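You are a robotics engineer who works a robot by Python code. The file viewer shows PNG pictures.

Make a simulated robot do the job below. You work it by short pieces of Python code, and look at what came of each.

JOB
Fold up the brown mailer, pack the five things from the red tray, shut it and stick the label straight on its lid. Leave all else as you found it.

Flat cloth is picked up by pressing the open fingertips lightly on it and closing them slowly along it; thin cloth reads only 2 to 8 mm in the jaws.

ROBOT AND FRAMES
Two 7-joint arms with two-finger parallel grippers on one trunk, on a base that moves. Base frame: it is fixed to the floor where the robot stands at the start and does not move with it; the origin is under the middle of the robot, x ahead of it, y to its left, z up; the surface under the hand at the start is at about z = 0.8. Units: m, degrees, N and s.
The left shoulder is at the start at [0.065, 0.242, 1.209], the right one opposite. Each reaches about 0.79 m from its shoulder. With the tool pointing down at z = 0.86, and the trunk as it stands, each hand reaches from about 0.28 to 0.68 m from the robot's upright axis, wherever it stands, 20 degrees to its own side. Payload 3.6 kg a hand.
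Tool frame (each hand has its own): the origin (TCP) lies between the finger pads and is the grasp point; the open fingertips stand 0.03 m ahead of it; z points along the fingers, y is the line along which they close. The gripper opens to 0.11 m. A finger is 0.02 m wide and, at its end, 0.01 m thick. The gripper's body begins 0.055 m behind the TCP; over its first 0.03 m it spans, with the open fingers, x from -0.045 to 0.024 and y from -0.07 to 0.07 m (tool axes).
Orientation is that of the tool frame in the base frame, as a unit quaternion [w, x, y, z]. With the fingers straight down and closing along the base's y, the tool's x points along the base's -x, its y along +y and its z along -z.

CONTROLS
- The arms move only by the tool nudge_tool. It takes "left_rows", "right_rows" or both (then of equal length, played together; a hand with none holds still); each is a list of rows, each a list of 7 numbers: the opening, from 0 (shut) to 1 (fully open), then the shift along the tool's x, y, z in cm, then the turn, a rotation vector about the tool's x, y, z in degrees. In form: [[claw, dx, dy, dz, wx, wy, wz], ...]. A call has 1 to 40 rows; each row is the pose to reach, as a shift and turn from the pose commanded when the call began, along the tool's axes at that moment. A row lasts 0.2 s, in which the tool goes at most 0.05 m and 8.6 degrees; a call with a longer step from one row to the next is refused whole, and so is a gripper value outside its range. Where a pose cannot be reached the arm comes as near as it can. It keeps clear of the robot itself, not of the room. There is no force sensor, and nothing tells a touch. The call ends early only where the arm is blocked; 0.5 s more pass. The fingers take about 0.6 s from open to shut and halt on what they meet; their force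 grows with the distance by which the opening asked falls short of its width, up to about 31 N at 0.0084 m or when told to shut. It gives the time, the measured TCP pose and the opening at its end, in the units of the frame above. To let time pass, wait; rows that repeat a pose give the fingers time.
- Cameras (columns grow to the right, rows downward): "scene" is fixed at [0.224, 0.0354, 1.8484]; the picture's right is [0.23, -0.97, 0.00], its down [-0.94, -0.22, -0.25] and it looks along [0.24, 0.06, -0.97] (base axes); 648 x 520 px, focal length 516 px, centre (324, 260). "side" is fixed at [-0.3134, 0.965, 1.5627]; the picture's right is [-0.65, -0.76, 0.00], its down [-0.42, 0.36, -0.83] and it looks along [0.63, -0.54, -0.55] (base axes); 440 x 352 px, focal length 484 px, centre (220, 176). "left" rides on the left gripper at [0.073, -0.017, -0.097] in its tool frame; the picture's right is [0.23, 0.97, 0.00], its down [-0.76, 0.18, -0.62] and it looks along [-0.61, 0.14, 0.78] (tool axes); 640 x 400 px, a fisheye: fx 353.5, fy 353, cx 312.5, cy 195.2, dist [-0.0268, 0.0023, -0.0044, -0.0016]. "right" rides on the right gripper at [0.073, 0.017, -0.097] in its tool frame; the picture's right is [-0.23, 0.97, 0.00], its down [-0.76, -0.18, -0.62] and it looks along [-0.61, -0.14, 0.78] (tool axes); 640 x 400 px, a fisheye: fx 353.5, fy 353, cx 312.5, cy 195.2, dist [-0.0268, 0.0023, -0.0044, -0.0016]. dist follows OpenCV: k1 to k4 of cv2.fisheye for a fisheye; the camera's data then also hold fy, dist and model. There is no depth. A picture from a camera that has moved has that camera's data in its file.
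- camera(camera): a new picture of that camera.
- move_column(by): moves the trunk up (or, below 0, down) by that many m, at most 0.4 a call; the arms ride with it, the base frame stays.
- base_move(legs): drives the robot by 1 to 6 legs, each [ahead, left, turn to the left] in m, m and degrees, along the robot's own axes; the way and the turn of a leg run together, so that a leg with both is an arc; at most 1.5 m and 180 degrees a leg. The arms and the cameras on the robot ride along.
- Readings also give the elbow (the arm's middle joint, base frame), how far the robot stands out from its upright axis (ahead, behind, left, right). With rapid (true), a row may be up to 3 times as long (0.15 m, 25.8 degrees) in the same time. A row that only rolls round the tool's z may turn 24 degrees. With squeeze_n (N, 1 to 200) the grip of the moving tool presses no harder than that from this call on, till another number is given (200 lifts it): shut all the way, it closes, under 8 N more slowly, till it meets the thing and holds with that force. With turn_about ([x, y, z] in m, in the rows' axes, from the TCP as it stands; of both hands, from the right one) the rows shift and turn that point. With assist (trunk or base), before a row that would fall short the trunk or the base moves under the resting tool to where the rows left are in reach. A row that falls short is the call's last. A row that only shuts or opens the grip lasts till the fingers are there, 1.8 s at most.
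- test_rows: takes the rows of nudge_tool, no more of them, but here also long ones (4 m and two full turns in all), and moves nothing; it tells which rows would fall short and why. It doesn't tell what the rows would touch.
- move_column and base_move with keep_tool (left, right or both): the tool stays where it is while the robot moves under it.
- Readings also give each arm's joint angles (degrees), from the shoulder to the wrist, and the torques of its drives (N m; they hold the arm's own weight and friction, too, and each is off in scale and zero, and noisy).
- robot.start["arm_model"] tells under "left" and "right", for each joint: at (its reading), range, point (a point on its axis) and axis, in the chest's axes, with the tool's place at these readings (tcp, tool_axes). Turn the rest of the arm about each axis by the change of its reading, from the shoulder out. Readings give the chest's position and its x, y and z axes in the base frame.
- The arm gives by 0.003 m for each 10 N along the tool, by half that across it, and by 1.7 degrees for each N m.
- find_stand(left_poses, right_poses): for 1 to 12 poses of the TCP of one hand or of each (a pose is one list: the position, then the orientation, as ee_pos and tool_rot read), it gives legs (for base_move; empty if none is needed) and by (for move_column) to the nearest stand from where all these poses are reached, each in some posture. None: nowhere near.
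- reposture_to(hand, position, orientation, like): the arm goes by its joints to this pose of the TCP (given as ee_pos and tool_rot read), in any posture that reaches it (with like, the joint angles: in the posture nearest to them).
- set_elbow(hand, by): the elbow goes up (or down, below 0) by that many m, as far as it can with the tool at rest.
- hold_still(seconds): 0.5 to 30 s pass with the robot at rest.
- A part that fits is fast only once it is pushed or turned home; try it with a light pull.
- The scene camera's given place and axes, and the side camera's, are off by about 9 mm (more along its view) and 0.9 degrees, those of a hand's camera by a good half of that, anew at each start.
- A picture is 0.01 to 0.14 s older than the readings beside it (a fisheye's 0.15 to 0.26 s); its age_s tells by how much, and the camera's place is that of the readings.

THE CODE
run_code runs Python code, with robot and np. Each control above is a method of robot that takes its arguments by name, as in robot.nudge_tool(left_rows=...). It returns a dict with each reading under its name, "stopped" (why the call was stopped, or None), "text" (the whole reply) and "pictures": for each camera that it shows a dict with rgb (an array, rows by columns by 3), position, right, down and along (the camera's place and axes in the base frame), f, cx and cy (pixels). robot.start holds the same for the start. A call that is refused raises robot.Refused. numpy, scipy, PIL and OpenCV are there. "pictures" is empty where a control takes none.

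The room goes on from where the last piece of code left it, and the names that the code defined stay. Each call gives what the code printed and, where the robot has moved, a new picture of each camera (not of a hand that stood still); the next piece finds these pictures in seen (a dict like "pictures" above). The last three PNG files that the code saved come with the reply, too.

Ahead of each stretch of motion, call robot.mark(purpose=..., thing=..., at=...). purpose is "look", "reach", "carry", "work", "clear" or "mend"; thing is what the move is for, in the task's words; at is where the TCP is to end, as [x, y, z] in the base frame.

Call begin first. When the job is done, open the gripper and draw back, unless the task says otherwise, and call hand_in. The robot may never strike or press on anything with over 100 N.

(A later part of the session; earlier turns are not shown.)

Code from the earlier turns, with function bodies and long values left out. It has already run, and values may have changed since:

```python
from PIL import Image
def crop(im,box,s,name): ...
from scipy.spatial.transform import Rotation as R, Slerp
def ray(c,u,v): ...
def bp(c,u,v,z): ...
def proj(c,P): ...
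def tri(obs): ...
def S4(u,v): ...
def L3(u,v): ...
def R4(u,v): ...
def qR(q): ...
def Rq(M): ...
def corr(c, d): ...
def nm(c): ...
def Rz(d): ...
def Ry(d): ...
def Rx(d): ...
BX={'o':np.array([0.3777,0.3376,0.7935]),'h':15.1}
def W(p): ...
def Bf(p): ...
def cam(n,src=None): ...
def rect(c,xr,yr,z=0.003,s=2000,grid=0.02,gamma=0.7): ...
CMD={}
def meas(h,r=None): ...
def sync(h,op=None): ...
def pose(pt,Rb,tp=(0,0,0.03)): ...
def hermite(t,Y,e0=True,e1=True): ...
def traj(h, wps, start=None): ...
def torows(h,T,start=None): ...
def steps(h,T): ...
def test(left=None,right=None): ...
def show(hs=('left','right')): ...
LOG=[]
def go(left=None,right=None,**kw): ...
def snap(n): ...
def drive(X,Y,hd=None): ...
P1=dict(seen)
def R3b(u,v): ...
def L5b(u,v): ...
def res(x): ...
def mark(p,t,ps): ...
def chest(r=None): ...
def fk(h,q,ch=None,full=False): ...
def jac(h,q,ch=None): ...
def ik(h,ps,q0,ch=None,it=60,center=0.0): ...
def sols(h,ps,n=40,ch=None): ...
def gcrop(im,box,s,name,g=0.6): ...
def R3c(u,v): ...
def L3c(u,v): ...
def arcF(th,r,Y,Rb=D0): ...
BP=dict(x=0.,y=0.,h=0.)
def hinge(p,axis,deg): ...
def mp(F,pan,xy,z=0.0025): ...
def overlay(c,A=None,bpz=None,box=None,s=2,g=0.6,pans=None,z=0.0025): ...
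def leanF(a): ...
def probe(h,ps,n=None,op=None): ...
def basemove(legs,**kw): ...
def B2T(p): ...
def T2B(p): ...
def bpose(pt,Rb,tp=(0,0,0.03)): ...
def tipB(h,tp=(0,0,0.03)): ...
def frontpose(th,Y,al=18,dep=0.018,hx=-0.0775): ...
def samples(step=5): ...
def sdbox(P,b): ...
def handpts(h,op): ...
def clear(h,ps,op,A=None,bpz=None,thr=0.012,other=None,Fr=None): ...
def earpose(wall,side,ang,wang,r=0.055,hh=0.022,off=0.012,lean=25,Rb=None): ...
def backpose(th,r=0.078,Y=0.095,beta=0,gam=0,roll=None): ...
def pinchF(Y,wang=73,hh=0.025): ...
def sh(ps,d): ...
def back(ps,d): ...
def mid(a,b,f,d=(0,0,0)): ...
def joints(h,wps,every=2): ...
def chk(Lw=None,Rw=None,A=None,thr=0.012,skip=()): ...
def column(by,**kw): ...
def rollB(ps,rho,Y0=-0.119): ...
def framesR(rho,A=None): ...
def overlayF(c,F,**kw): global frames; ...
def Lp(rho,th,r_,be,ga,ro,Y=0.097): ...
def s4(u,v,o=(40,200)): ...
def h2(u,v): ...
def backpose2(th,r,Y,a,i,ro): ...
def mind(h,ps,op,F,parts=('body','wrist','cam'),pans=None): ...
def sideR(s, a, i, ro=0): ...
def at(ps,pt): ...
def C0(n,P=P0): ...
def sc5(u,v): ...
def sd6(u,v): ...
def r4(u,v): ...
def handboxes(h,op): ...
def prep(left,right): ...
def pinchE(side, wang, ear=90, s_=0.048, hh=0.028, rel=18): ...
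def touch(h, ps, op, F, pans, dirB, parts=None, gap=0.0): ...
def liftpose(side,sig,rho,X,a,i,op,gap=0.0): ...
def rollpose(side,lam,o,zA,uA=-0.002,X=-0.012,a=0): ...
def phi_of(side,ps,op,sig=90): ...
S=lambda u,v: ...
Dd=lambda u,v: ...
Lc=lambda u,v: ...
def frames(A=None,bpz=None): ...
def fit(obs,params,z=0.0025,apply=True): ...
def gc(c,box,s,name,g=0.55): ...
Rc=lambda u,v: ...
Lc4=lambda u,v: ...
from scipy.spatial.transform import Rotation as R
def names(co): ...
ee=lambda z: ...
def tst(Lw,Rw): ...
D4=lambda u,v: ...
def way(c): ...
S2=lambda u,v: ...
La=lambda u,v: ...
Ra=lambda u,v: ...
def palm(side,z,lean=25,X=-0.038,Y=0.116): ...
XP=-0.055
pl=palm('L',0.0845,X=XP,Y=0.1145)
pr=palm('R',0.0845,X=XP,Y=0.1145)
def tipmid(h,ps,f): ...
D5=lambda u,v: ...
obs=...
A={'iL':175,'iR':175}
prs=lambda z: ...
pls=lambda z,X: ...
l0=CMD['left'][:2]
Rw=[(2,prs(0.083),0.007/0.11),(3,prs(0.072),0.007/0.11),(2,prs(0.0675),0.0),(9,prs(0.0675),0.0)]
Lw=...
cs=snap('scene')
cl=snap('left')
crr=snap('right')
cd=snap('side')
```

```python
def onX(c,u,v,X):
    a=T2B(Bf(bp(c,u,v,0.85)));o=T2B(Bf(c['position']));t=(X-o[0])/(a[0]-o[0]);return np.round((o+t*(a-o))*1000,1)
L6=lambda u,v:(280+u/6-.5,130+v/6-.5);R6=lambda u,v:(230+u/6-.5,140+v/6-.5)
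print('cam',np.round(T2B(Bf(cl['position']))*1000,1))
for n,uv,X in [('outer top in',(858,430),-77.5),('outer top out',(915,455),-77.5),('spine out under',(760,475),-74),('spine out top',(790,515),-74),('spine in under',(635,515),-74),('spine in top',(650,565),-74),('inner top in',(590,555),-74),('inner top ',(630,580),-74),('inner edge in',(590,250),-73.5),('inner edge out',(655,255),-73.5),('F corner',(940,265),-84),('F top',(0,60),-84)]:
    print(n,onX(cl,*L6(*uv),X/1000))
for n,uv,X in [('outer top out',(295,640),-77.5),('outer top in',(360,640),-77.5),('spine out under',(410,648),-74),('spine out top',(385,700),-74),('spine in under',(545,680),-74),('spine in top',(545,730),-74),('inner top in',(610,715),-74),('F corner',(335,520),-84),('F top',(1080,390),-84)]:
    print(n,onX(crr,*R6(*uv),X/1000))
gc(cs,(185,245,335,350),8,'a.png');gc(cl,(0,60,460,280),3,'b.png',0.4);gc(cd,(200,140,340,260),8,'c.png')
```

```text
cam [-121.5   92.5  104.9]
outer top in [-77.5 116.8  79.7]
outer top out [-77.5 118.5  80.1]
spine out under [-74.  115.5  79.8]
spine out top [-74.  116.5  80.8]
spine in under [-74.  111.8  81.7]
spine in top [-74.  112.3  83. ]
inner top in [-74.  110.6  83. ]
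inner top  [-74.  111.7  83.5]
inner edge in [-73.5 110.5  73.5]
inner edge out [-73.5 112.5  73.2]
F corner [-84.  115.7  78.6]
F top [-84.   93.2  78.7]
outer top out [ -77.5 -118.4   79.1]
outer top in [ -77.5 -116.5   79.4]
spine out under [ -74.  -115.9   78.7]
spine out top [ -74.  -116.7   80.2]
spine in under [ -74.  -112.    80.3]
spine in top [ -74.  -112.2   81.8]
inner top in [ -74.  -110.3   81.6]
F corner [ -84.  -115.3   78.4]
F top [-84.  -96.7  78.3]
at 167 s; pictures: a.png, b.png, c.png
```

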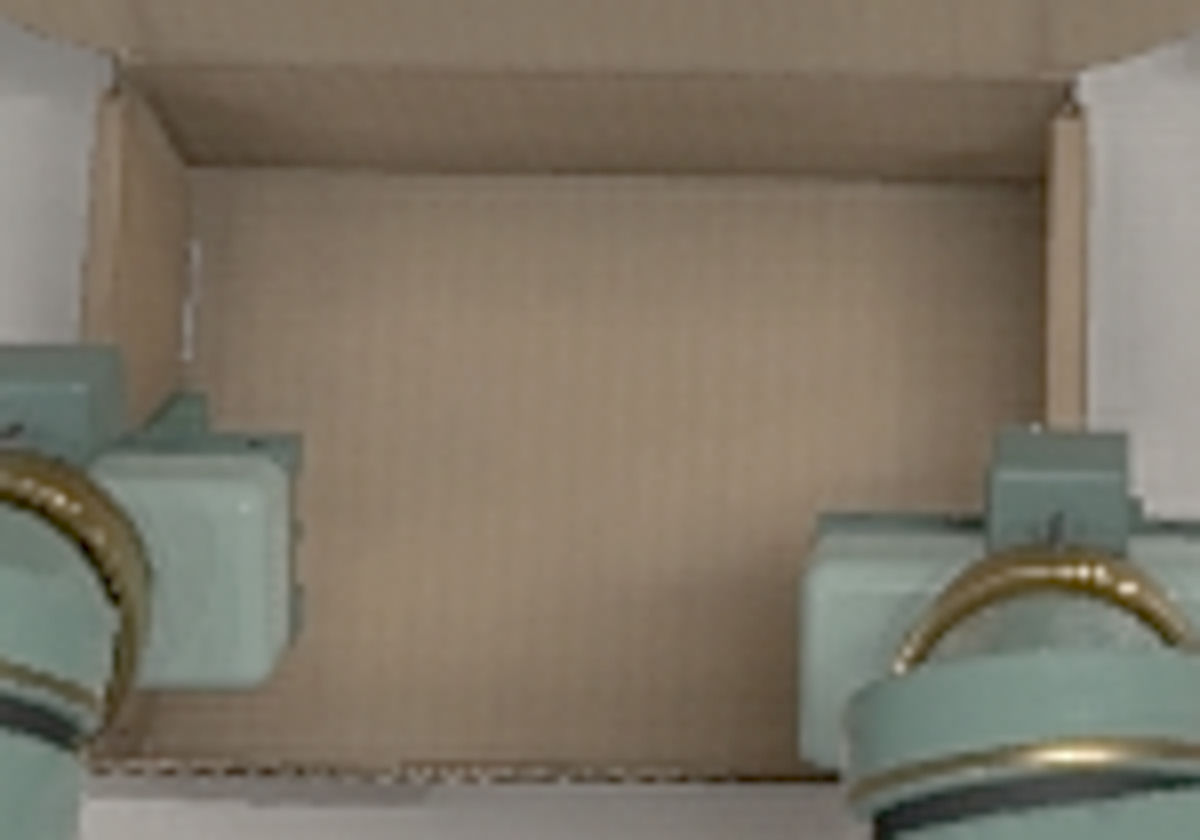

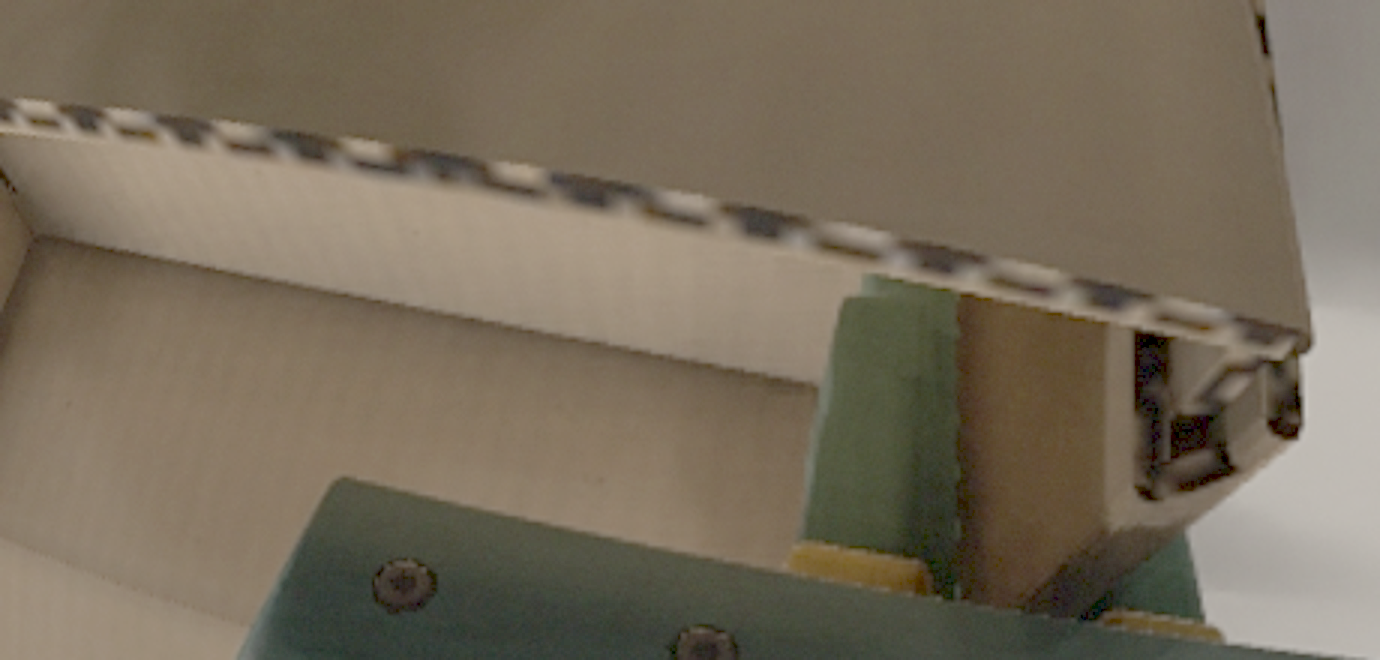

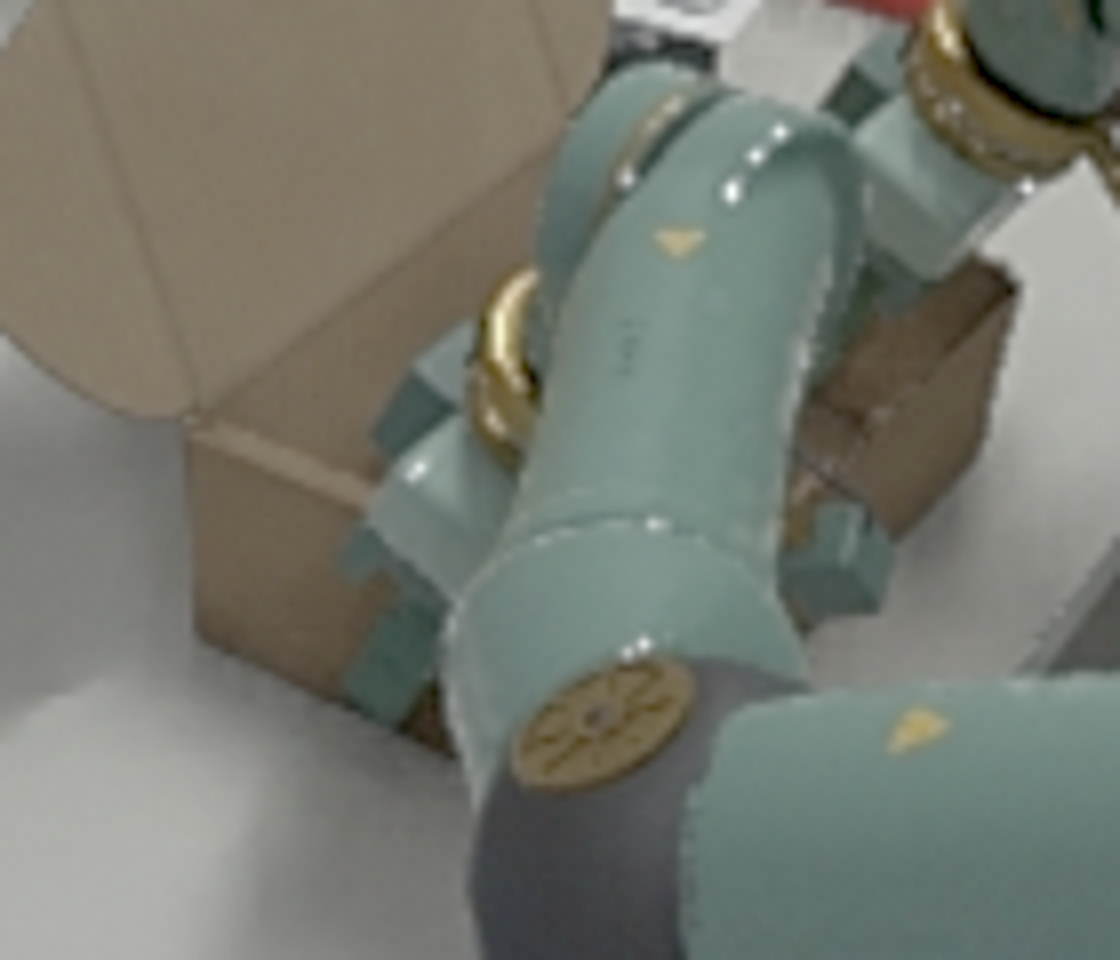

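```python
for h in('left','right'):
    a,b=LOG[-2],LOG[-1]
    P,M,pts,ax=fk(h,b[h+'_joint angles'],full=True)
    dt=np.array(b[h+'_joint torques'])-np.array(a[h+'_joint torques'])
    print(h,'measured',np.round(dt,2))
    for n,tp in(('palm',[0.024,0,-0.055]),('tcp',[0,0,0]),('tip',[0,0,0.02])):
        c=P+M@tp;J=np.array([np.cross(ax[i],c-pts[i]) for i in range(7)])
        f,res,_,_=np.linalg.lstsq(-J,dt,rcond=None);print('  ',n,'F',np.round(Rz(-BX['h'])@f,1),'resid',np.round(dt+J@f,2))
    J=np.array([np.r_[np.cross(ax[i],P-pts[i]),ax[i]] for i in range(7)]);w=np.linalg.lstsq(-J,dt,rcond=None)[0];print('   wrench',np.round(Rz(-BX['h'])@w[:3],1),np.round(Rz(-BX['h'])@w[3:],2))
```

```text
left measured [-11.91   2.64  -5.97  -3.43   1.13   0.57  -0.08]
   palm F [ 0.4  1.3 25.7] resid [-0.47  0.18  0.87  0.01  0.19  0.31 -0.11]
   tcp F [-1.7  1.8 25. ] resid [-0.39  0.17  0.46  0.3  -0.53  0.13 -0.08]
   tip F [-2.2  2.  25. ] resid [-0.38  0.17  0.38  0.35 -0.63  0.07 -0.08]
   wrench [-0.7  0.4 26. ] [0.72 0.77 0.24]
right measured [-12.05  -2.45  -8.42   0.99   2.29   1.21  -0.15]
   palm F [ 2.9 -5.1 28. ] resid [ 0.4  -0.17 -0.43 -0.29  0.98  0.4  -0.27]
   tcp F [ 0.1 -4.6 27.1] resid [ 0.4  -0.19 -0.48 -0.11  0.35  0.19 -0.15]
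   tip F [-0.3 -4.4 26.9] resid [ 0.4  -0.21 -0.51 -0.08  0.23  0.12 -0.15]
   wrench [-2.  -4.1 26.1] [-0.01 -1.1  -0.29]
at 167 s; pictures: none, as the robot has not moved
```

```python
for h,c,pts in(('left',cl,[(115,220),(240,241),(340,258),(440,275),(535,288)]),('right',crr,[(107,297),(240,286),(330,277),(440,257),(570,227)])):
    m=meas(h);o=(np.array(c['position'])-m[0])@m[1]
    print(h,np.round(o*1000,1))
    for u,v in pts:
        d=ray(c,u,v)@m[1];print('  ',[np.round((o+d*(x-o[0])/d[0])*1000,1) for x in(0.024,0.020)])
gc(cl,(290,225,420,275),10,'a.png',0.35);gc(crr,(270,240,400,290),10,'b.png',0.35)
I=Image.fromarray(P1['side']['rgb']) if 'side' in P1 else None
```

```text
left [  76.2  -21.5 -105.6]
   [array([ 24. , -51.3, -59.4]), array([ 20. , -53.6, -55.8])]
   [array([ 24. , -24.6, -57.8]), array([ 20. , -24.8, -54.1])]
   [array([ 24. ,  -3.9, -57.7]), array([ 20. ,  -2.6, -54. ])]
   [array([ 24. ,  19.7, -58.6]), array([ 20. ,  22.9, -55. ])]
   [array([ 24. ,  50.9, -59.9]), array([ 20. ,  56.4, -56.4])]
right [ 75.6  11.7 -98.2]
   [array([ 24. , -51.6, -57.2]), array([ 20. , -56.5, -54. ])]
   [array([ 24. , -15.1, -56.8]), array([ 20. , -17.2, -53.6])]
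   [array([ 24. ,   3.1, -57.5]), array([ 20. ,   2.4, -54.3])]
   [array([ 24. ,  24. , -57.3]), array([ 20. ,  24.9, -54.2])]
   [array([ 24. ,  53.4, -57.7]), array([ 20. ,  56.7, -54.6])]
at 167 s; pictures: a.png, b.png
```

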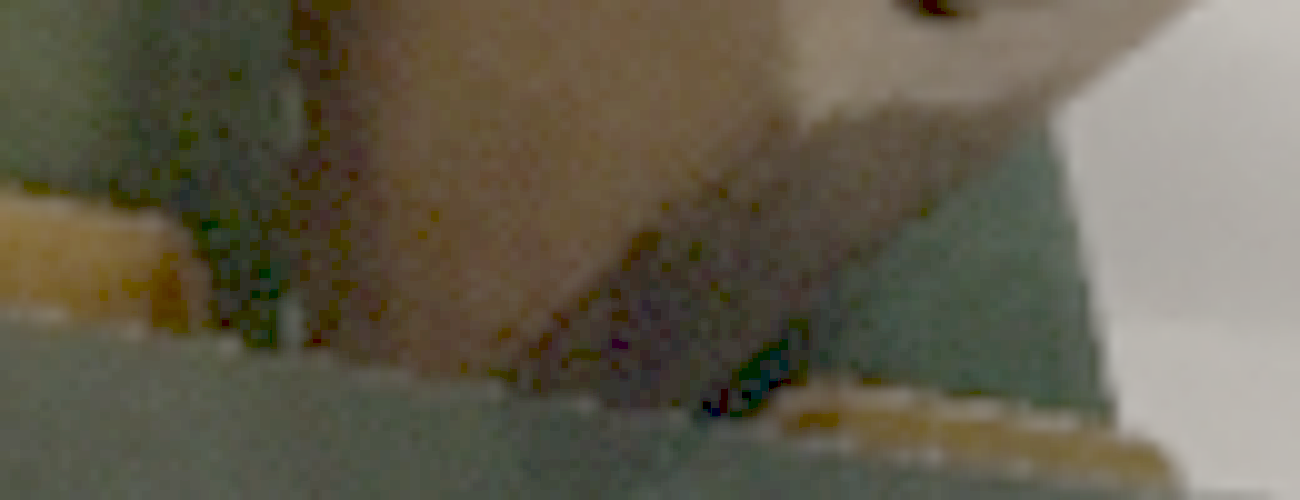

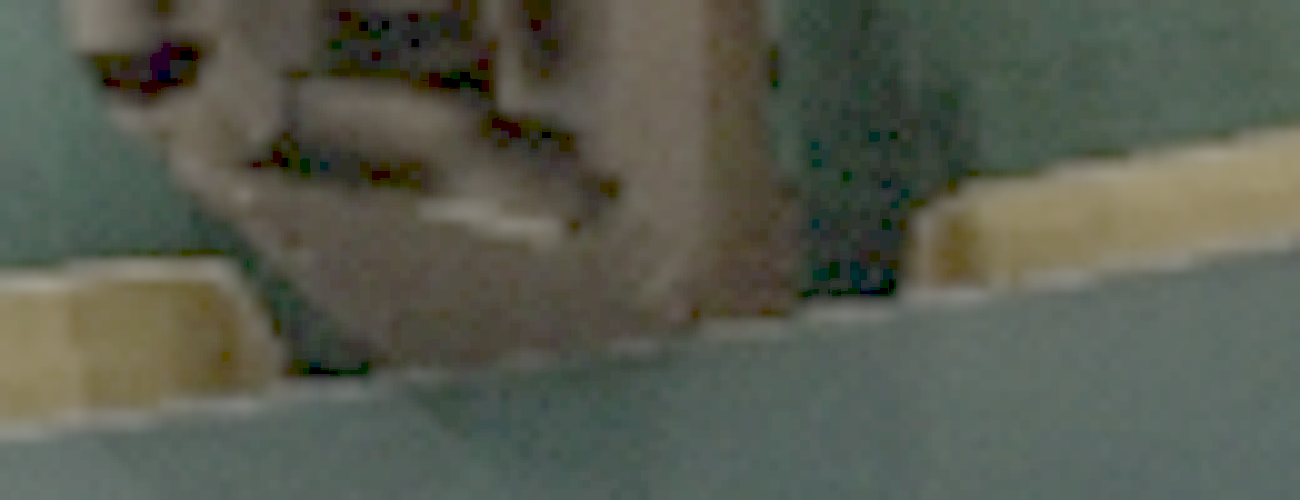

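```python
o=0.0068/0.11
Lw=[(2,pls(0.0675,-0.052),o),(3,pls(0.0625,-0.052),o),(1,pls(0.0625,-0.052),o)];Rw=[(2,prs(0.0675),o),(3,prs(0.0625),o),(1,prs(0.0625),o)]
r=go(Lw,Rw)
def report():
    global cs,cl,crr,cd
    cs=snap('scene');cl=snap('left');crr=snap('right');cd=snap('side')
    for h in('left','right'):
        m=meas(h);print(h,'palm edge',np.round(T2B(Bf(m[0]+m[1]@[0.024,0,-0.055]))*1000,1),'tip',np.round(T2B(Bf(m[0]+m[1]@[0,0,0.03]))*1000,1))
    gc(cl,(280,130,460,280),6,'a.png',0.4);gc(crr,(230,140,410,290),6,'b.png',0.4);gc(cs,(140,160,360,350),5,'c.png')
report()
```

```text
left tip(box mm) [-39.3 -10.1  13.7] meas-cmd [-1.9 -1.3 18.1] rot [0.  0.  0.2] open 0.0086 q [68.1, 6.0, -81.1, 75.6, 64.5, -92.7, 95.6] tq [0.25, 1.3, -2.8, -1.78, 1.57, 0.44, -0.16] elbow [-0.26   0.25   0.239]
right tip(box mm) [ -66.2 -238.5   11.5] meas-cmd [-1.8  0.2 15.9] rot [-0.3  0.3 -0.1] open 0.0095 q [91.4, 45.4, -115.6, 102.7, 67.1, -63.6, 96.8] tq [0.19, -2.65, -3.13, -0.38, 1.29, 0.6, -0.16] elbow [-0.297 -0.442  0.351]
left palm edge [-53.7 113.9  80.6] tip [  3.9 114.1  13.7]
right palm edge [ -67.4 -114.9   78.8] tip [ -10.1 -115.4   11.5]
at 169 s; pictures: scene, right, side, a.png, b.png, c.png
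```

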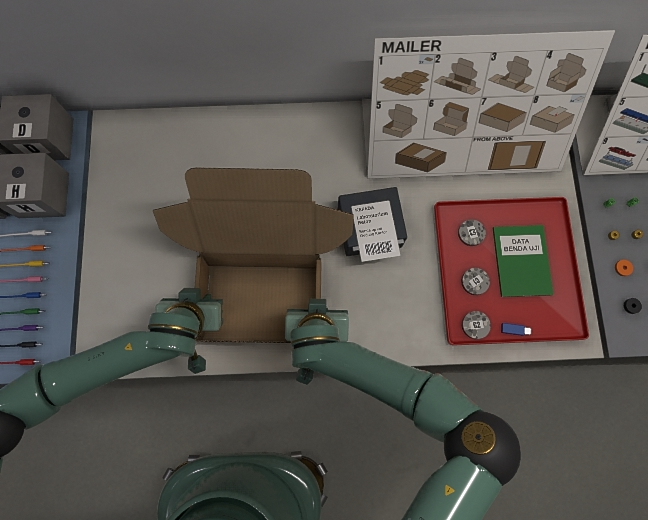

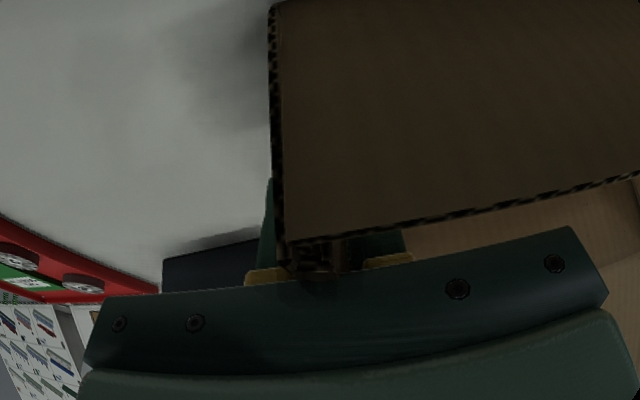

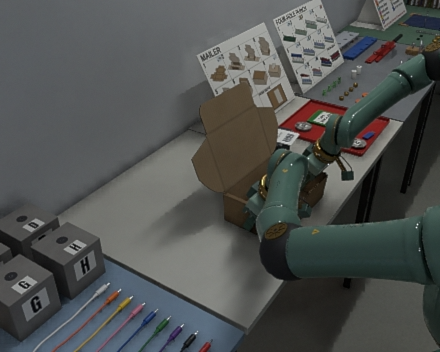

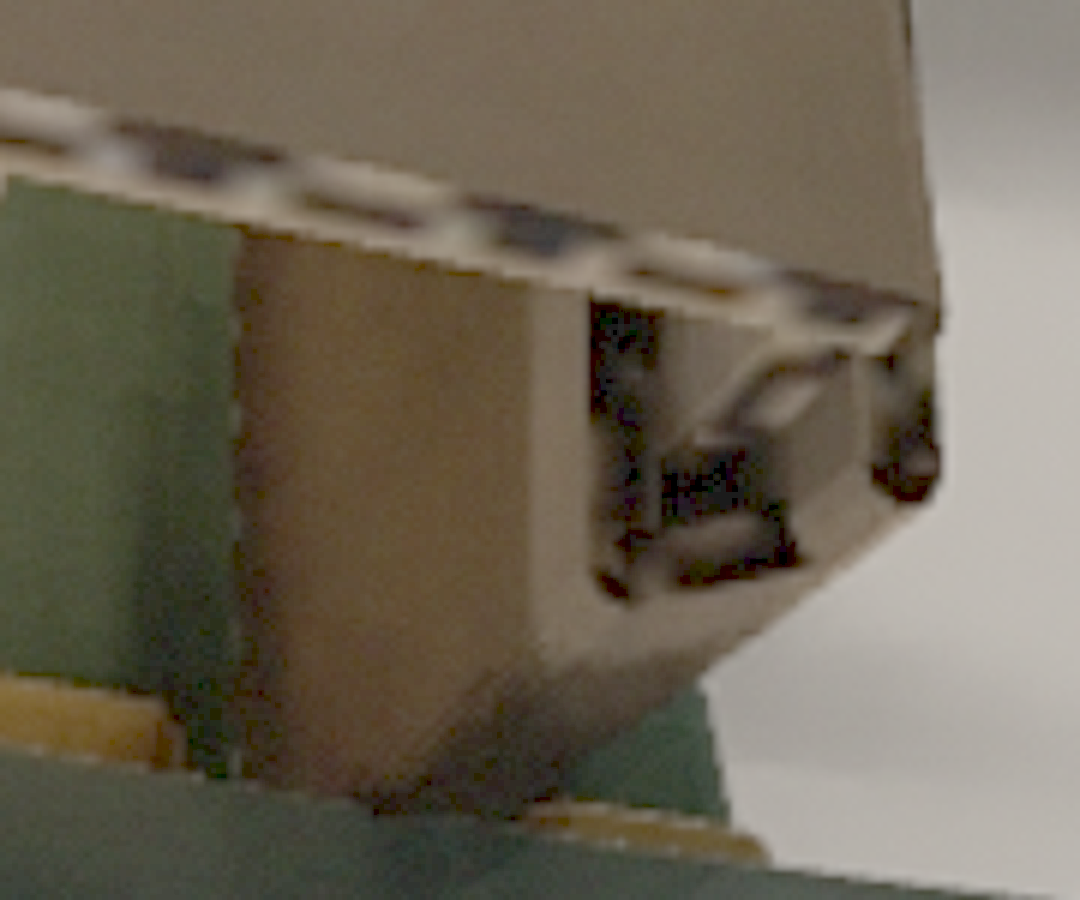

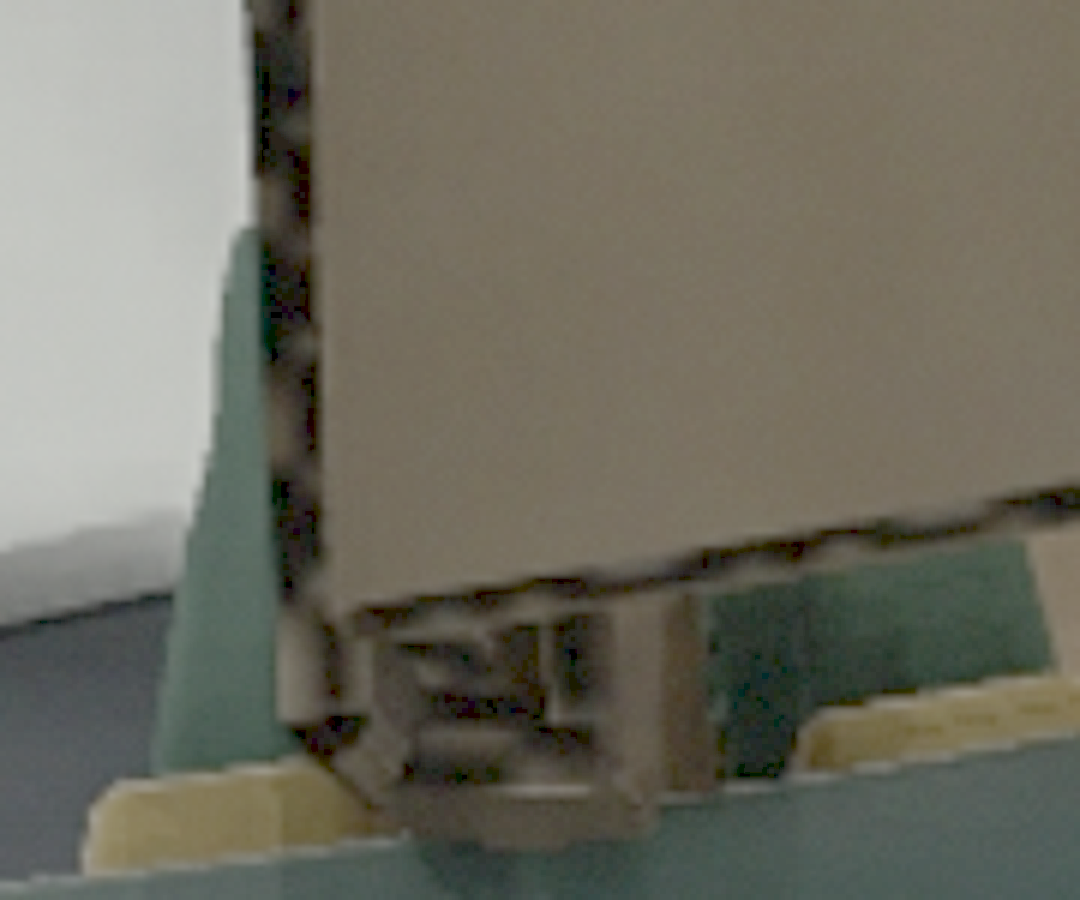

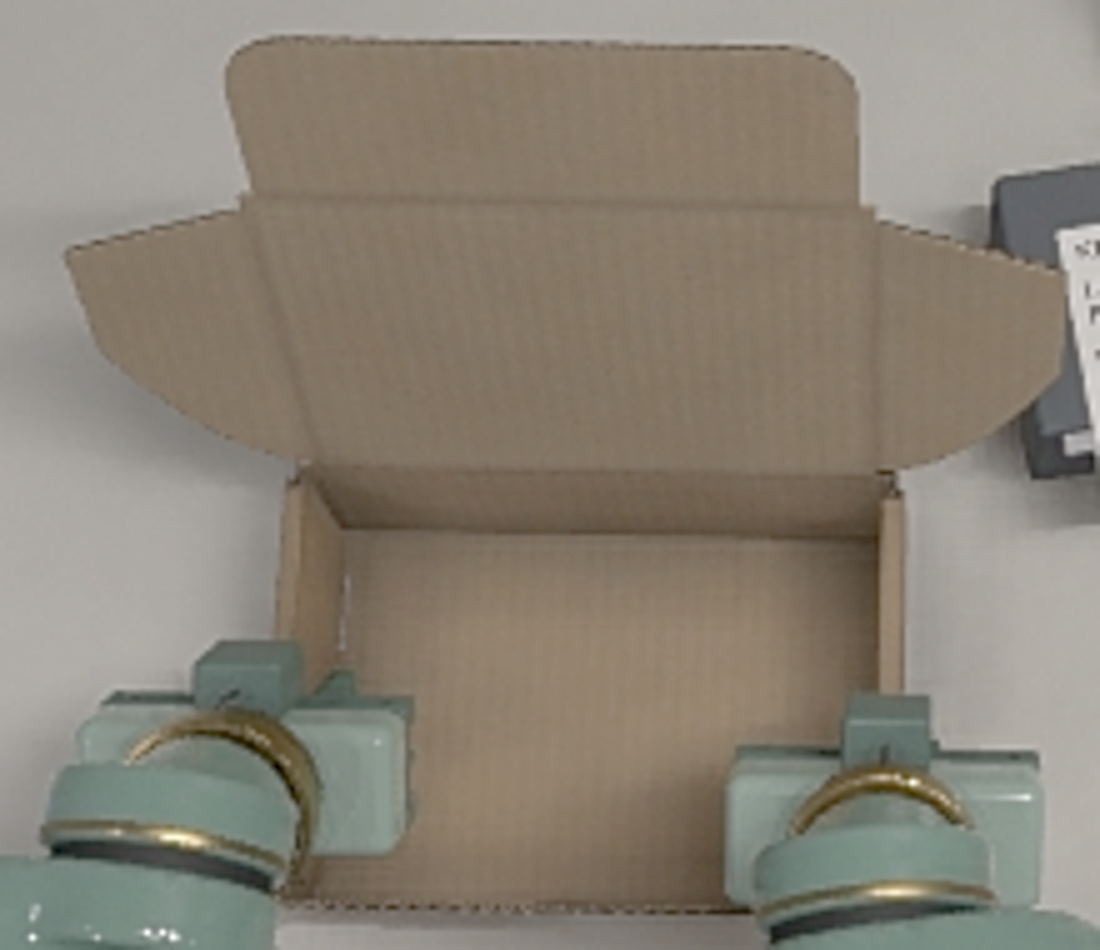

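```python
for n,uv,X in [('outer top in',(875,478),-77.5),('outer top out',(935,498),-77.5),('spine out under',(780,520),-74),('spine out top',(805,563),-74),('spine in under',(640,535),-74),('spine in top',(655,590),-74),('inner top in',(595,575),-74),('F corner',(940,320),-83),('F top',(0,125),-83)]:
    print(n,onX(cl,*L6(*uv),X/1000))
for n,uv,X in [('outer top out',(280,725),-77.5),('outer top in',(360,725),-77.5),('spine out under',(415,730),-74),('spine out top',(400,785),-74),('spine in under',(560,735),-74),('spine in top',(570,787),-74),('F corner',(340,620),-83),('F top',(1080,500),-83)]:
    print(n,onX(crr,*R6(*uv),X/1000))
for h in('left','right'):
    a,b=LOG[-3],LOG[-1]
    P,M,pts,ax=fk(h,b[h+'_joint angles'],full=True)
    dt=np.array(b[h+'_joint torques'])-np.array(a[h+'_joint torques'])
    for n,tp in(('palm',[0.024,0,-0.055]),('tcp',[0,0,0])):
        c=P+M@tp;J=np.array([np.cross(ax[i],c-pts[i]) for i in range(7)])
        f,res,_,_=np.linalg.lstsq(-J,dt,rcond=None);print(h,n,'F',np.round(Rz(-BX['h'])@f,1),'resid',np.round(dt+J@f,2))
gc(cl,(330,150,450,275),9,'a.png',0.33);gc(crr,(265,215,365,295),10,'b.png',0.33)
```

```text
outer top in [-77.5 116.9  78.6]
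outer top out [-77.5 118.8  78.8]
spine out under [-74.  115.8  78.6]
spine out top [-74.  116.6  79.7]
spine in under [-74.  111.7  79.8]
spine in top [-74.  112.1  81.3]
inner top in [-74.  110.4  81.2]
F corner [-83.  115.9  77. ]
F top [-83.   93.1  77.3]
outer top out [ -77.5 -117.9   79.2]
outer top in [ -77.5 -115.6   79.5]
spine out under [ -74.  -114.9   78.8]
spine out top [ -74.  -115.5   80.4]
spine in under [ -74.  -110.7   79.6]
spine in top [ -74.  -110.6   81.2]
F corner [ -83.  -114.6   78.4]
F top [-83.  -96.1  78.5]
left palm F [ 2.9  0.8 32.7] resid [-0.34  0.25  0.76 -0.01  0.48  0.6  -0.18]
left tcp F [ 0.1  1.7 31.8] resid [-0.24  0.25  0.19  0.39 -0.5   0.37 -0.15]
right palm F [ 2.5 -4.3 31.6] resid [ 0.42 -0.23 -0.52 -0.15  0.51  0.16 -0.11]
right tcp F [-0.4 -3.9 30.5] resid [ 0.4  -0.24 -0.6   0.06 -0.2  -0.04 -0.01]
at 169 s; pictures: a.png, b.png
```

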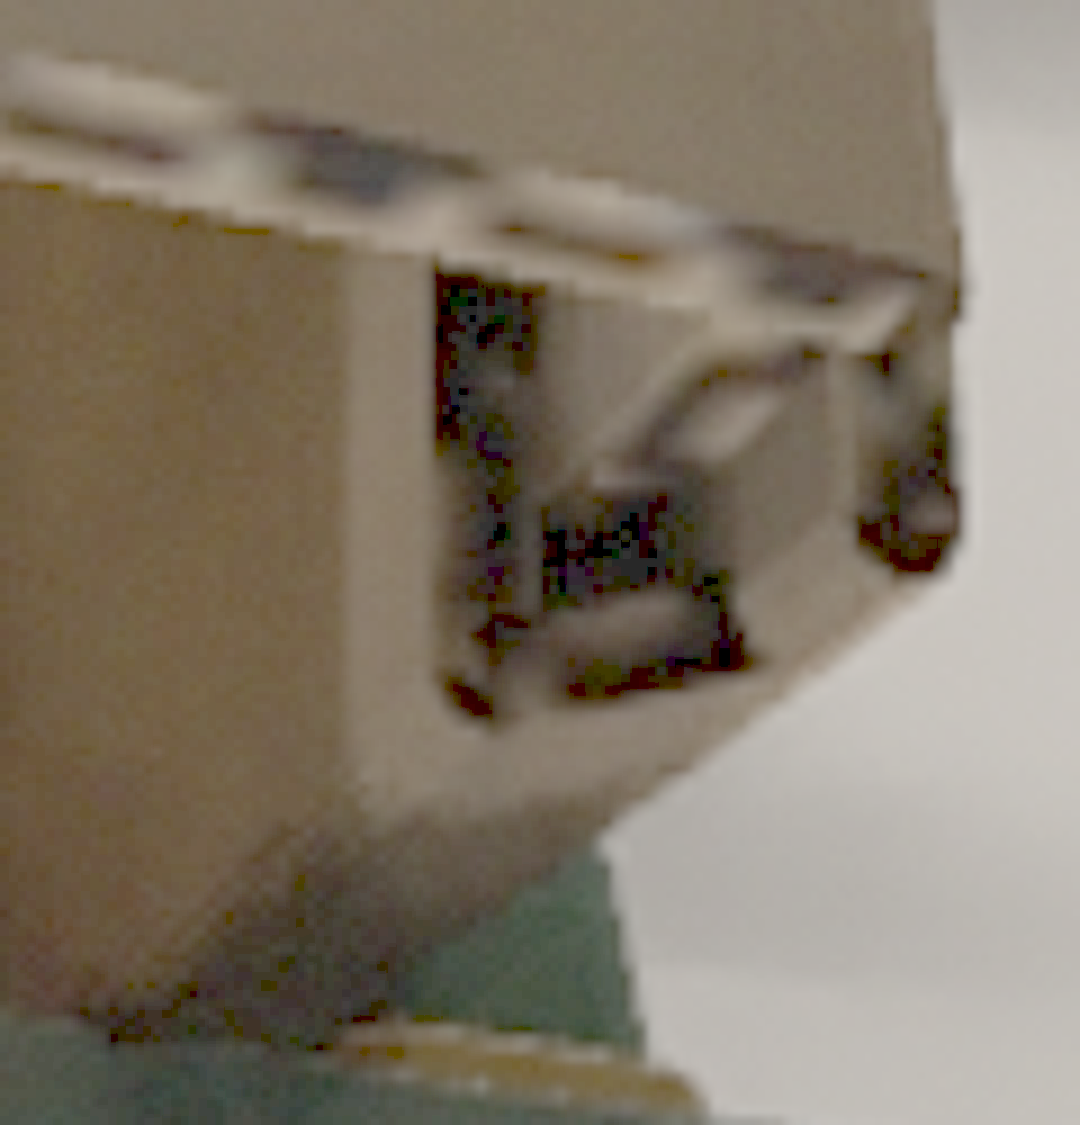

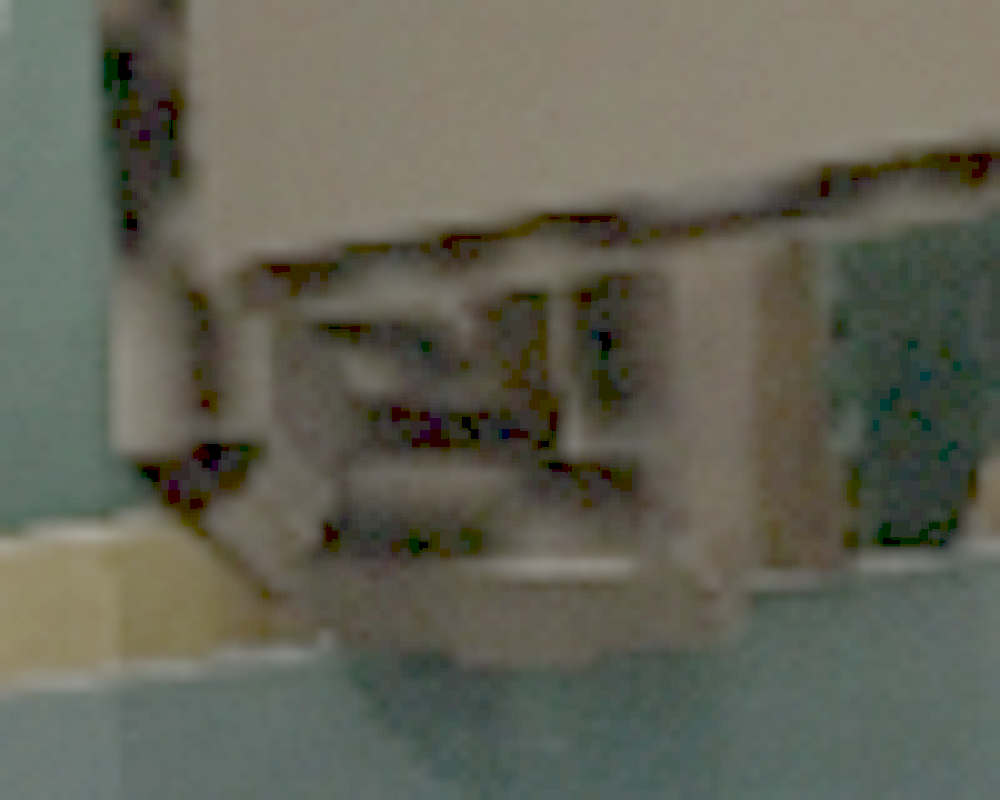

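```python
Lw=[(2,pls(0.060,-0.0495),o),(2,pls(0.0585,-0.054),o),(2,pls(0.058,-0.051),o)];Rw=[(2,prs(0.060),o),(2,sh(prs(0.0565),[0.002,0,0]),o),(2,sh(prs(0.0555),[0.002,0,0]),o)]
r=go(Lw,Rw)
report()
```

```text
left tip(box mm) [-38.4  -8.1  11.7] meas-cmd [-2.   0.8 20.5] rot [0.1 0.2 0.1] open 0.0091 q [67.9, 5.8, -81.0, 74.7, 64.5, -92.1, 94.8] tq [-1.98, 1.5, -3.92, -2.62, 1.82, 0.29, -0.16] elbow [-0.258  0.249  0.237]
right tip(box mm) [ -65.3 -238.4    9.3] meas-cmd [-2.9  0.2 20.7] rot [-0.2  0.8  0.1] open 0.0094 q [91.2, 45.0, -115.5, 101.9, 68.0, -63.3, 95.9] tq [-2.86, -3.82, -4.68, -1.14, 1.12, 1.13, -0.21] elbow [-0.295 -0.437  0.349]
left palm edge [-52.8 116.   78.8] tip [  4.6 116.2  11.7]
right palm edge [ -66.  -115.1   77. ] tip [  -9.2 -115.3    9.3]
at 171 s; pictures: scene, side, a.png, b.png, c.png
```

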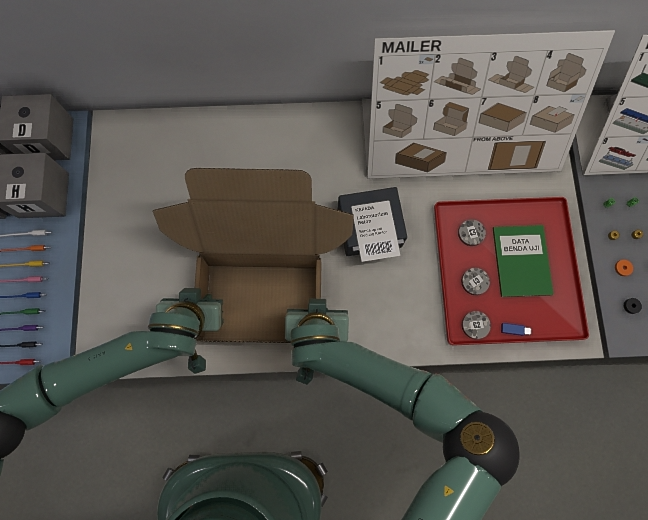

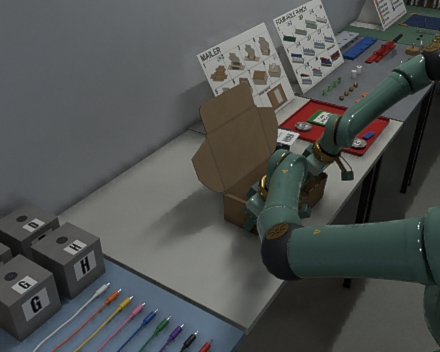

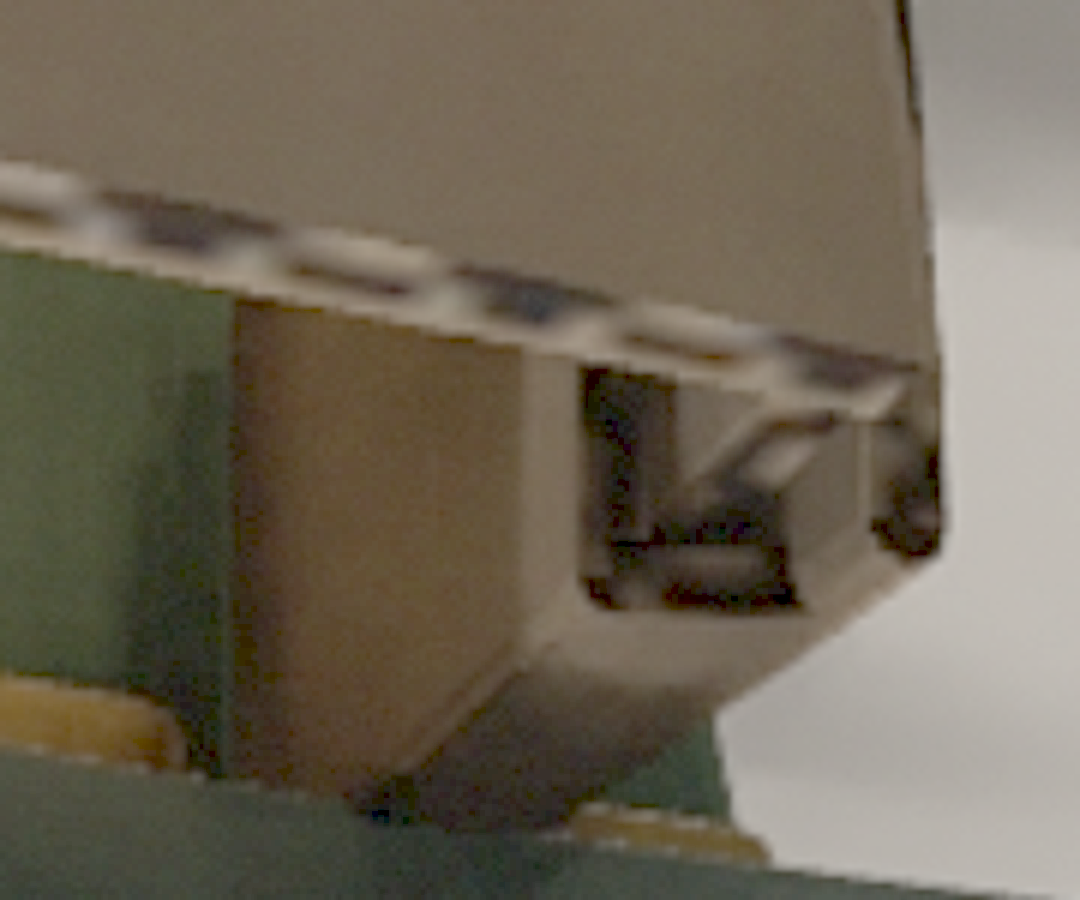

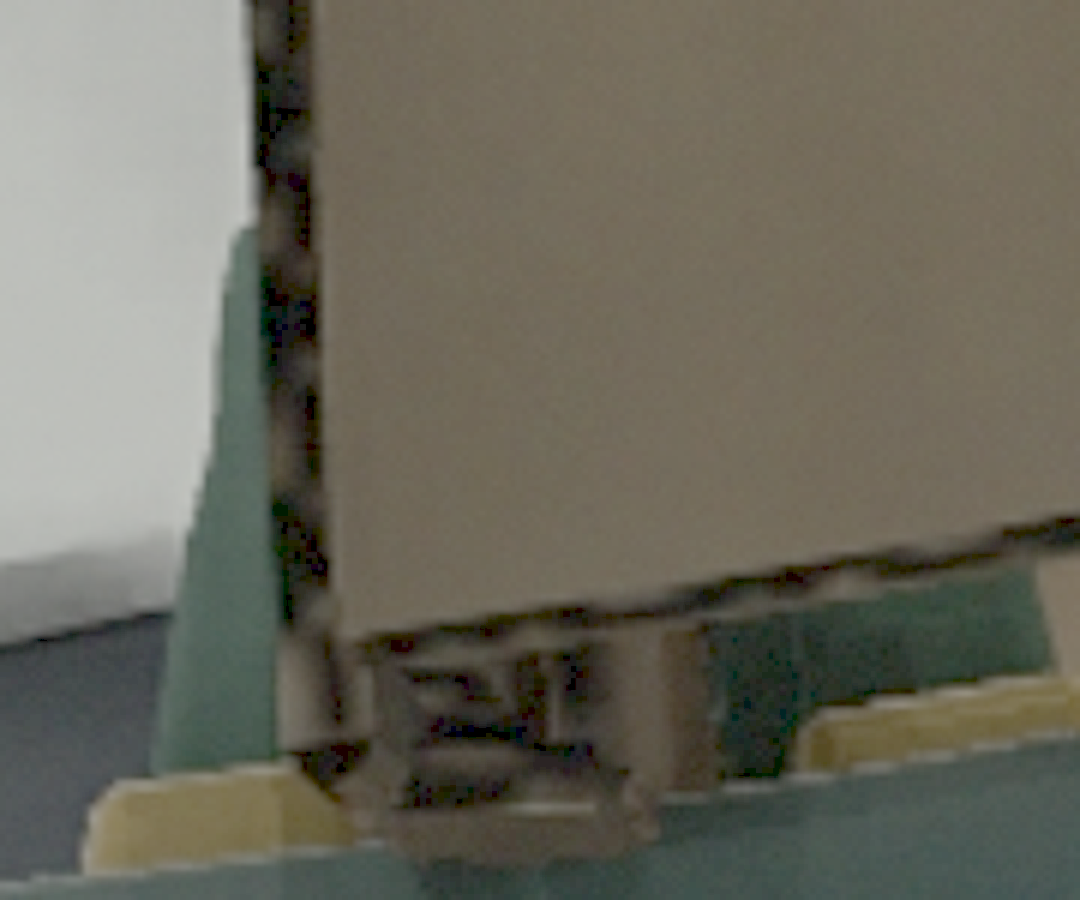

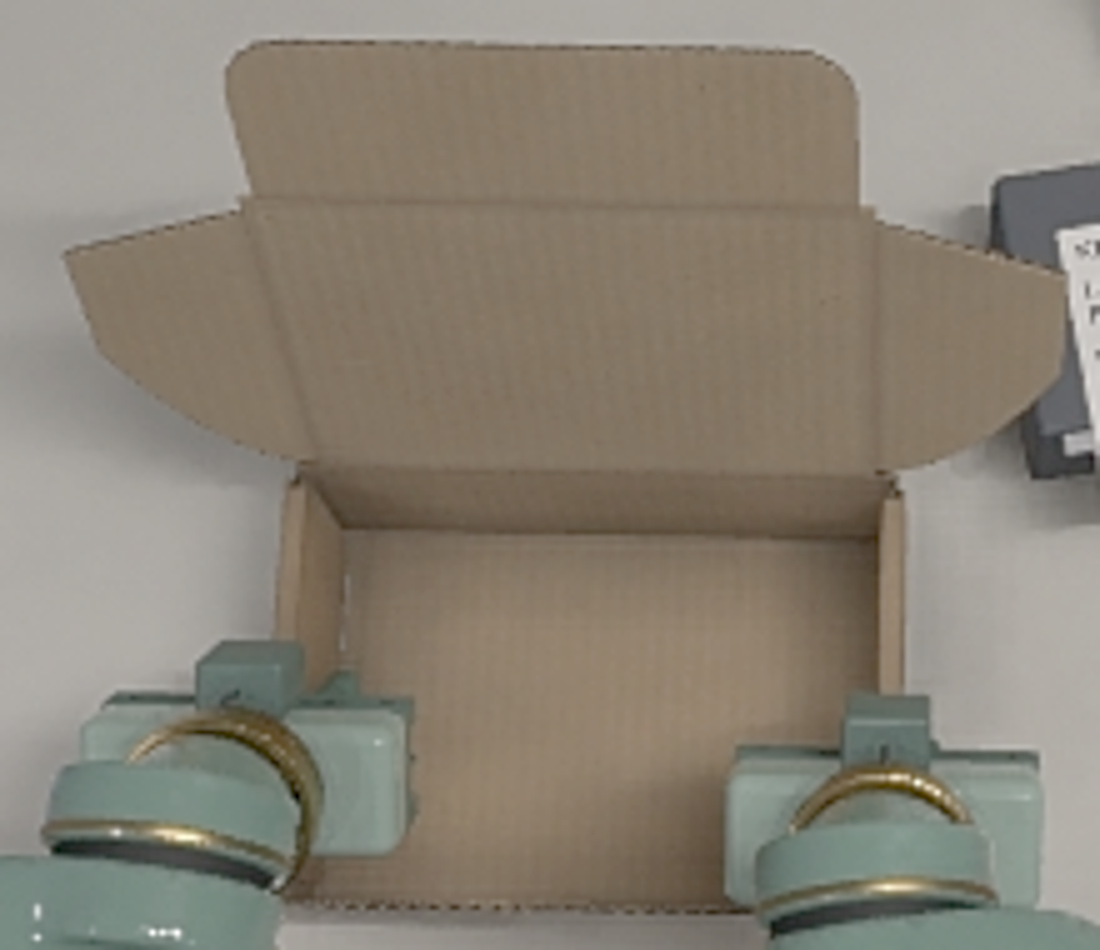

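```python
o2=0.024/0.11
pL=lambda z,Y:palm('L',z,X=-0.051,Y=Y);pR=lambda z,Y:palm('R',z,X=-0.065,Y=Y)
Lw=[(2,pL(0.070,0.1150),0.016/0.11),(3,pL(0.090,0.1125),o2)];Rw=[(2,pR(0.068,0.1150),0.016/0.11),(3,pR(0.090,0.1125),o2)]
mark('clear','side walls of the mailer',Rw[-1][1])
r=go(Lw,Rw)
report()
gc(cl,(240,80,460,280),5,'a.png',0.4);gc(crr,(210,100,430,290),5,'b.png',0.4)
```

```text
left tip(box mm) [-36.2 -11.2  23.8] meas-cmd [0.4 0.7 0.7] rot [0.1 0.  0.3] open 0.024 q [68.8, 6.3, -80.2, 77.4, 65.7, -95.0, 96.7] tq [15.71, -2.76, 5.69, 3.02, -0.39, -0.04, 0.05] elbow [-0.258  0.251  0.241]
right tip(box mm) [ -62.9 -235.7   22.9] meas-cmd [ 0.3  0.  -0.2] rot [-0.3 -0.1  0. ] open 0.0242 q [92.6, 46.1, -114.6, 105.0, 67.9, -66.1, 97.9] tq [13.97, -1.61, 5.96, -1.12, -0.49, -0.01, -0.11] elbow [-0.3   -0.442  0.36 ]
left palm edge [-50.6 112.8  90.7] tip [  7.1 113.2  23.8]
right palm edge [ -64.9 -112.1   89.7] tip [  -7.  -112.5   22.9]
at 173 s; pictures: scene, right, left, side, c.png, a.png, b.png
```

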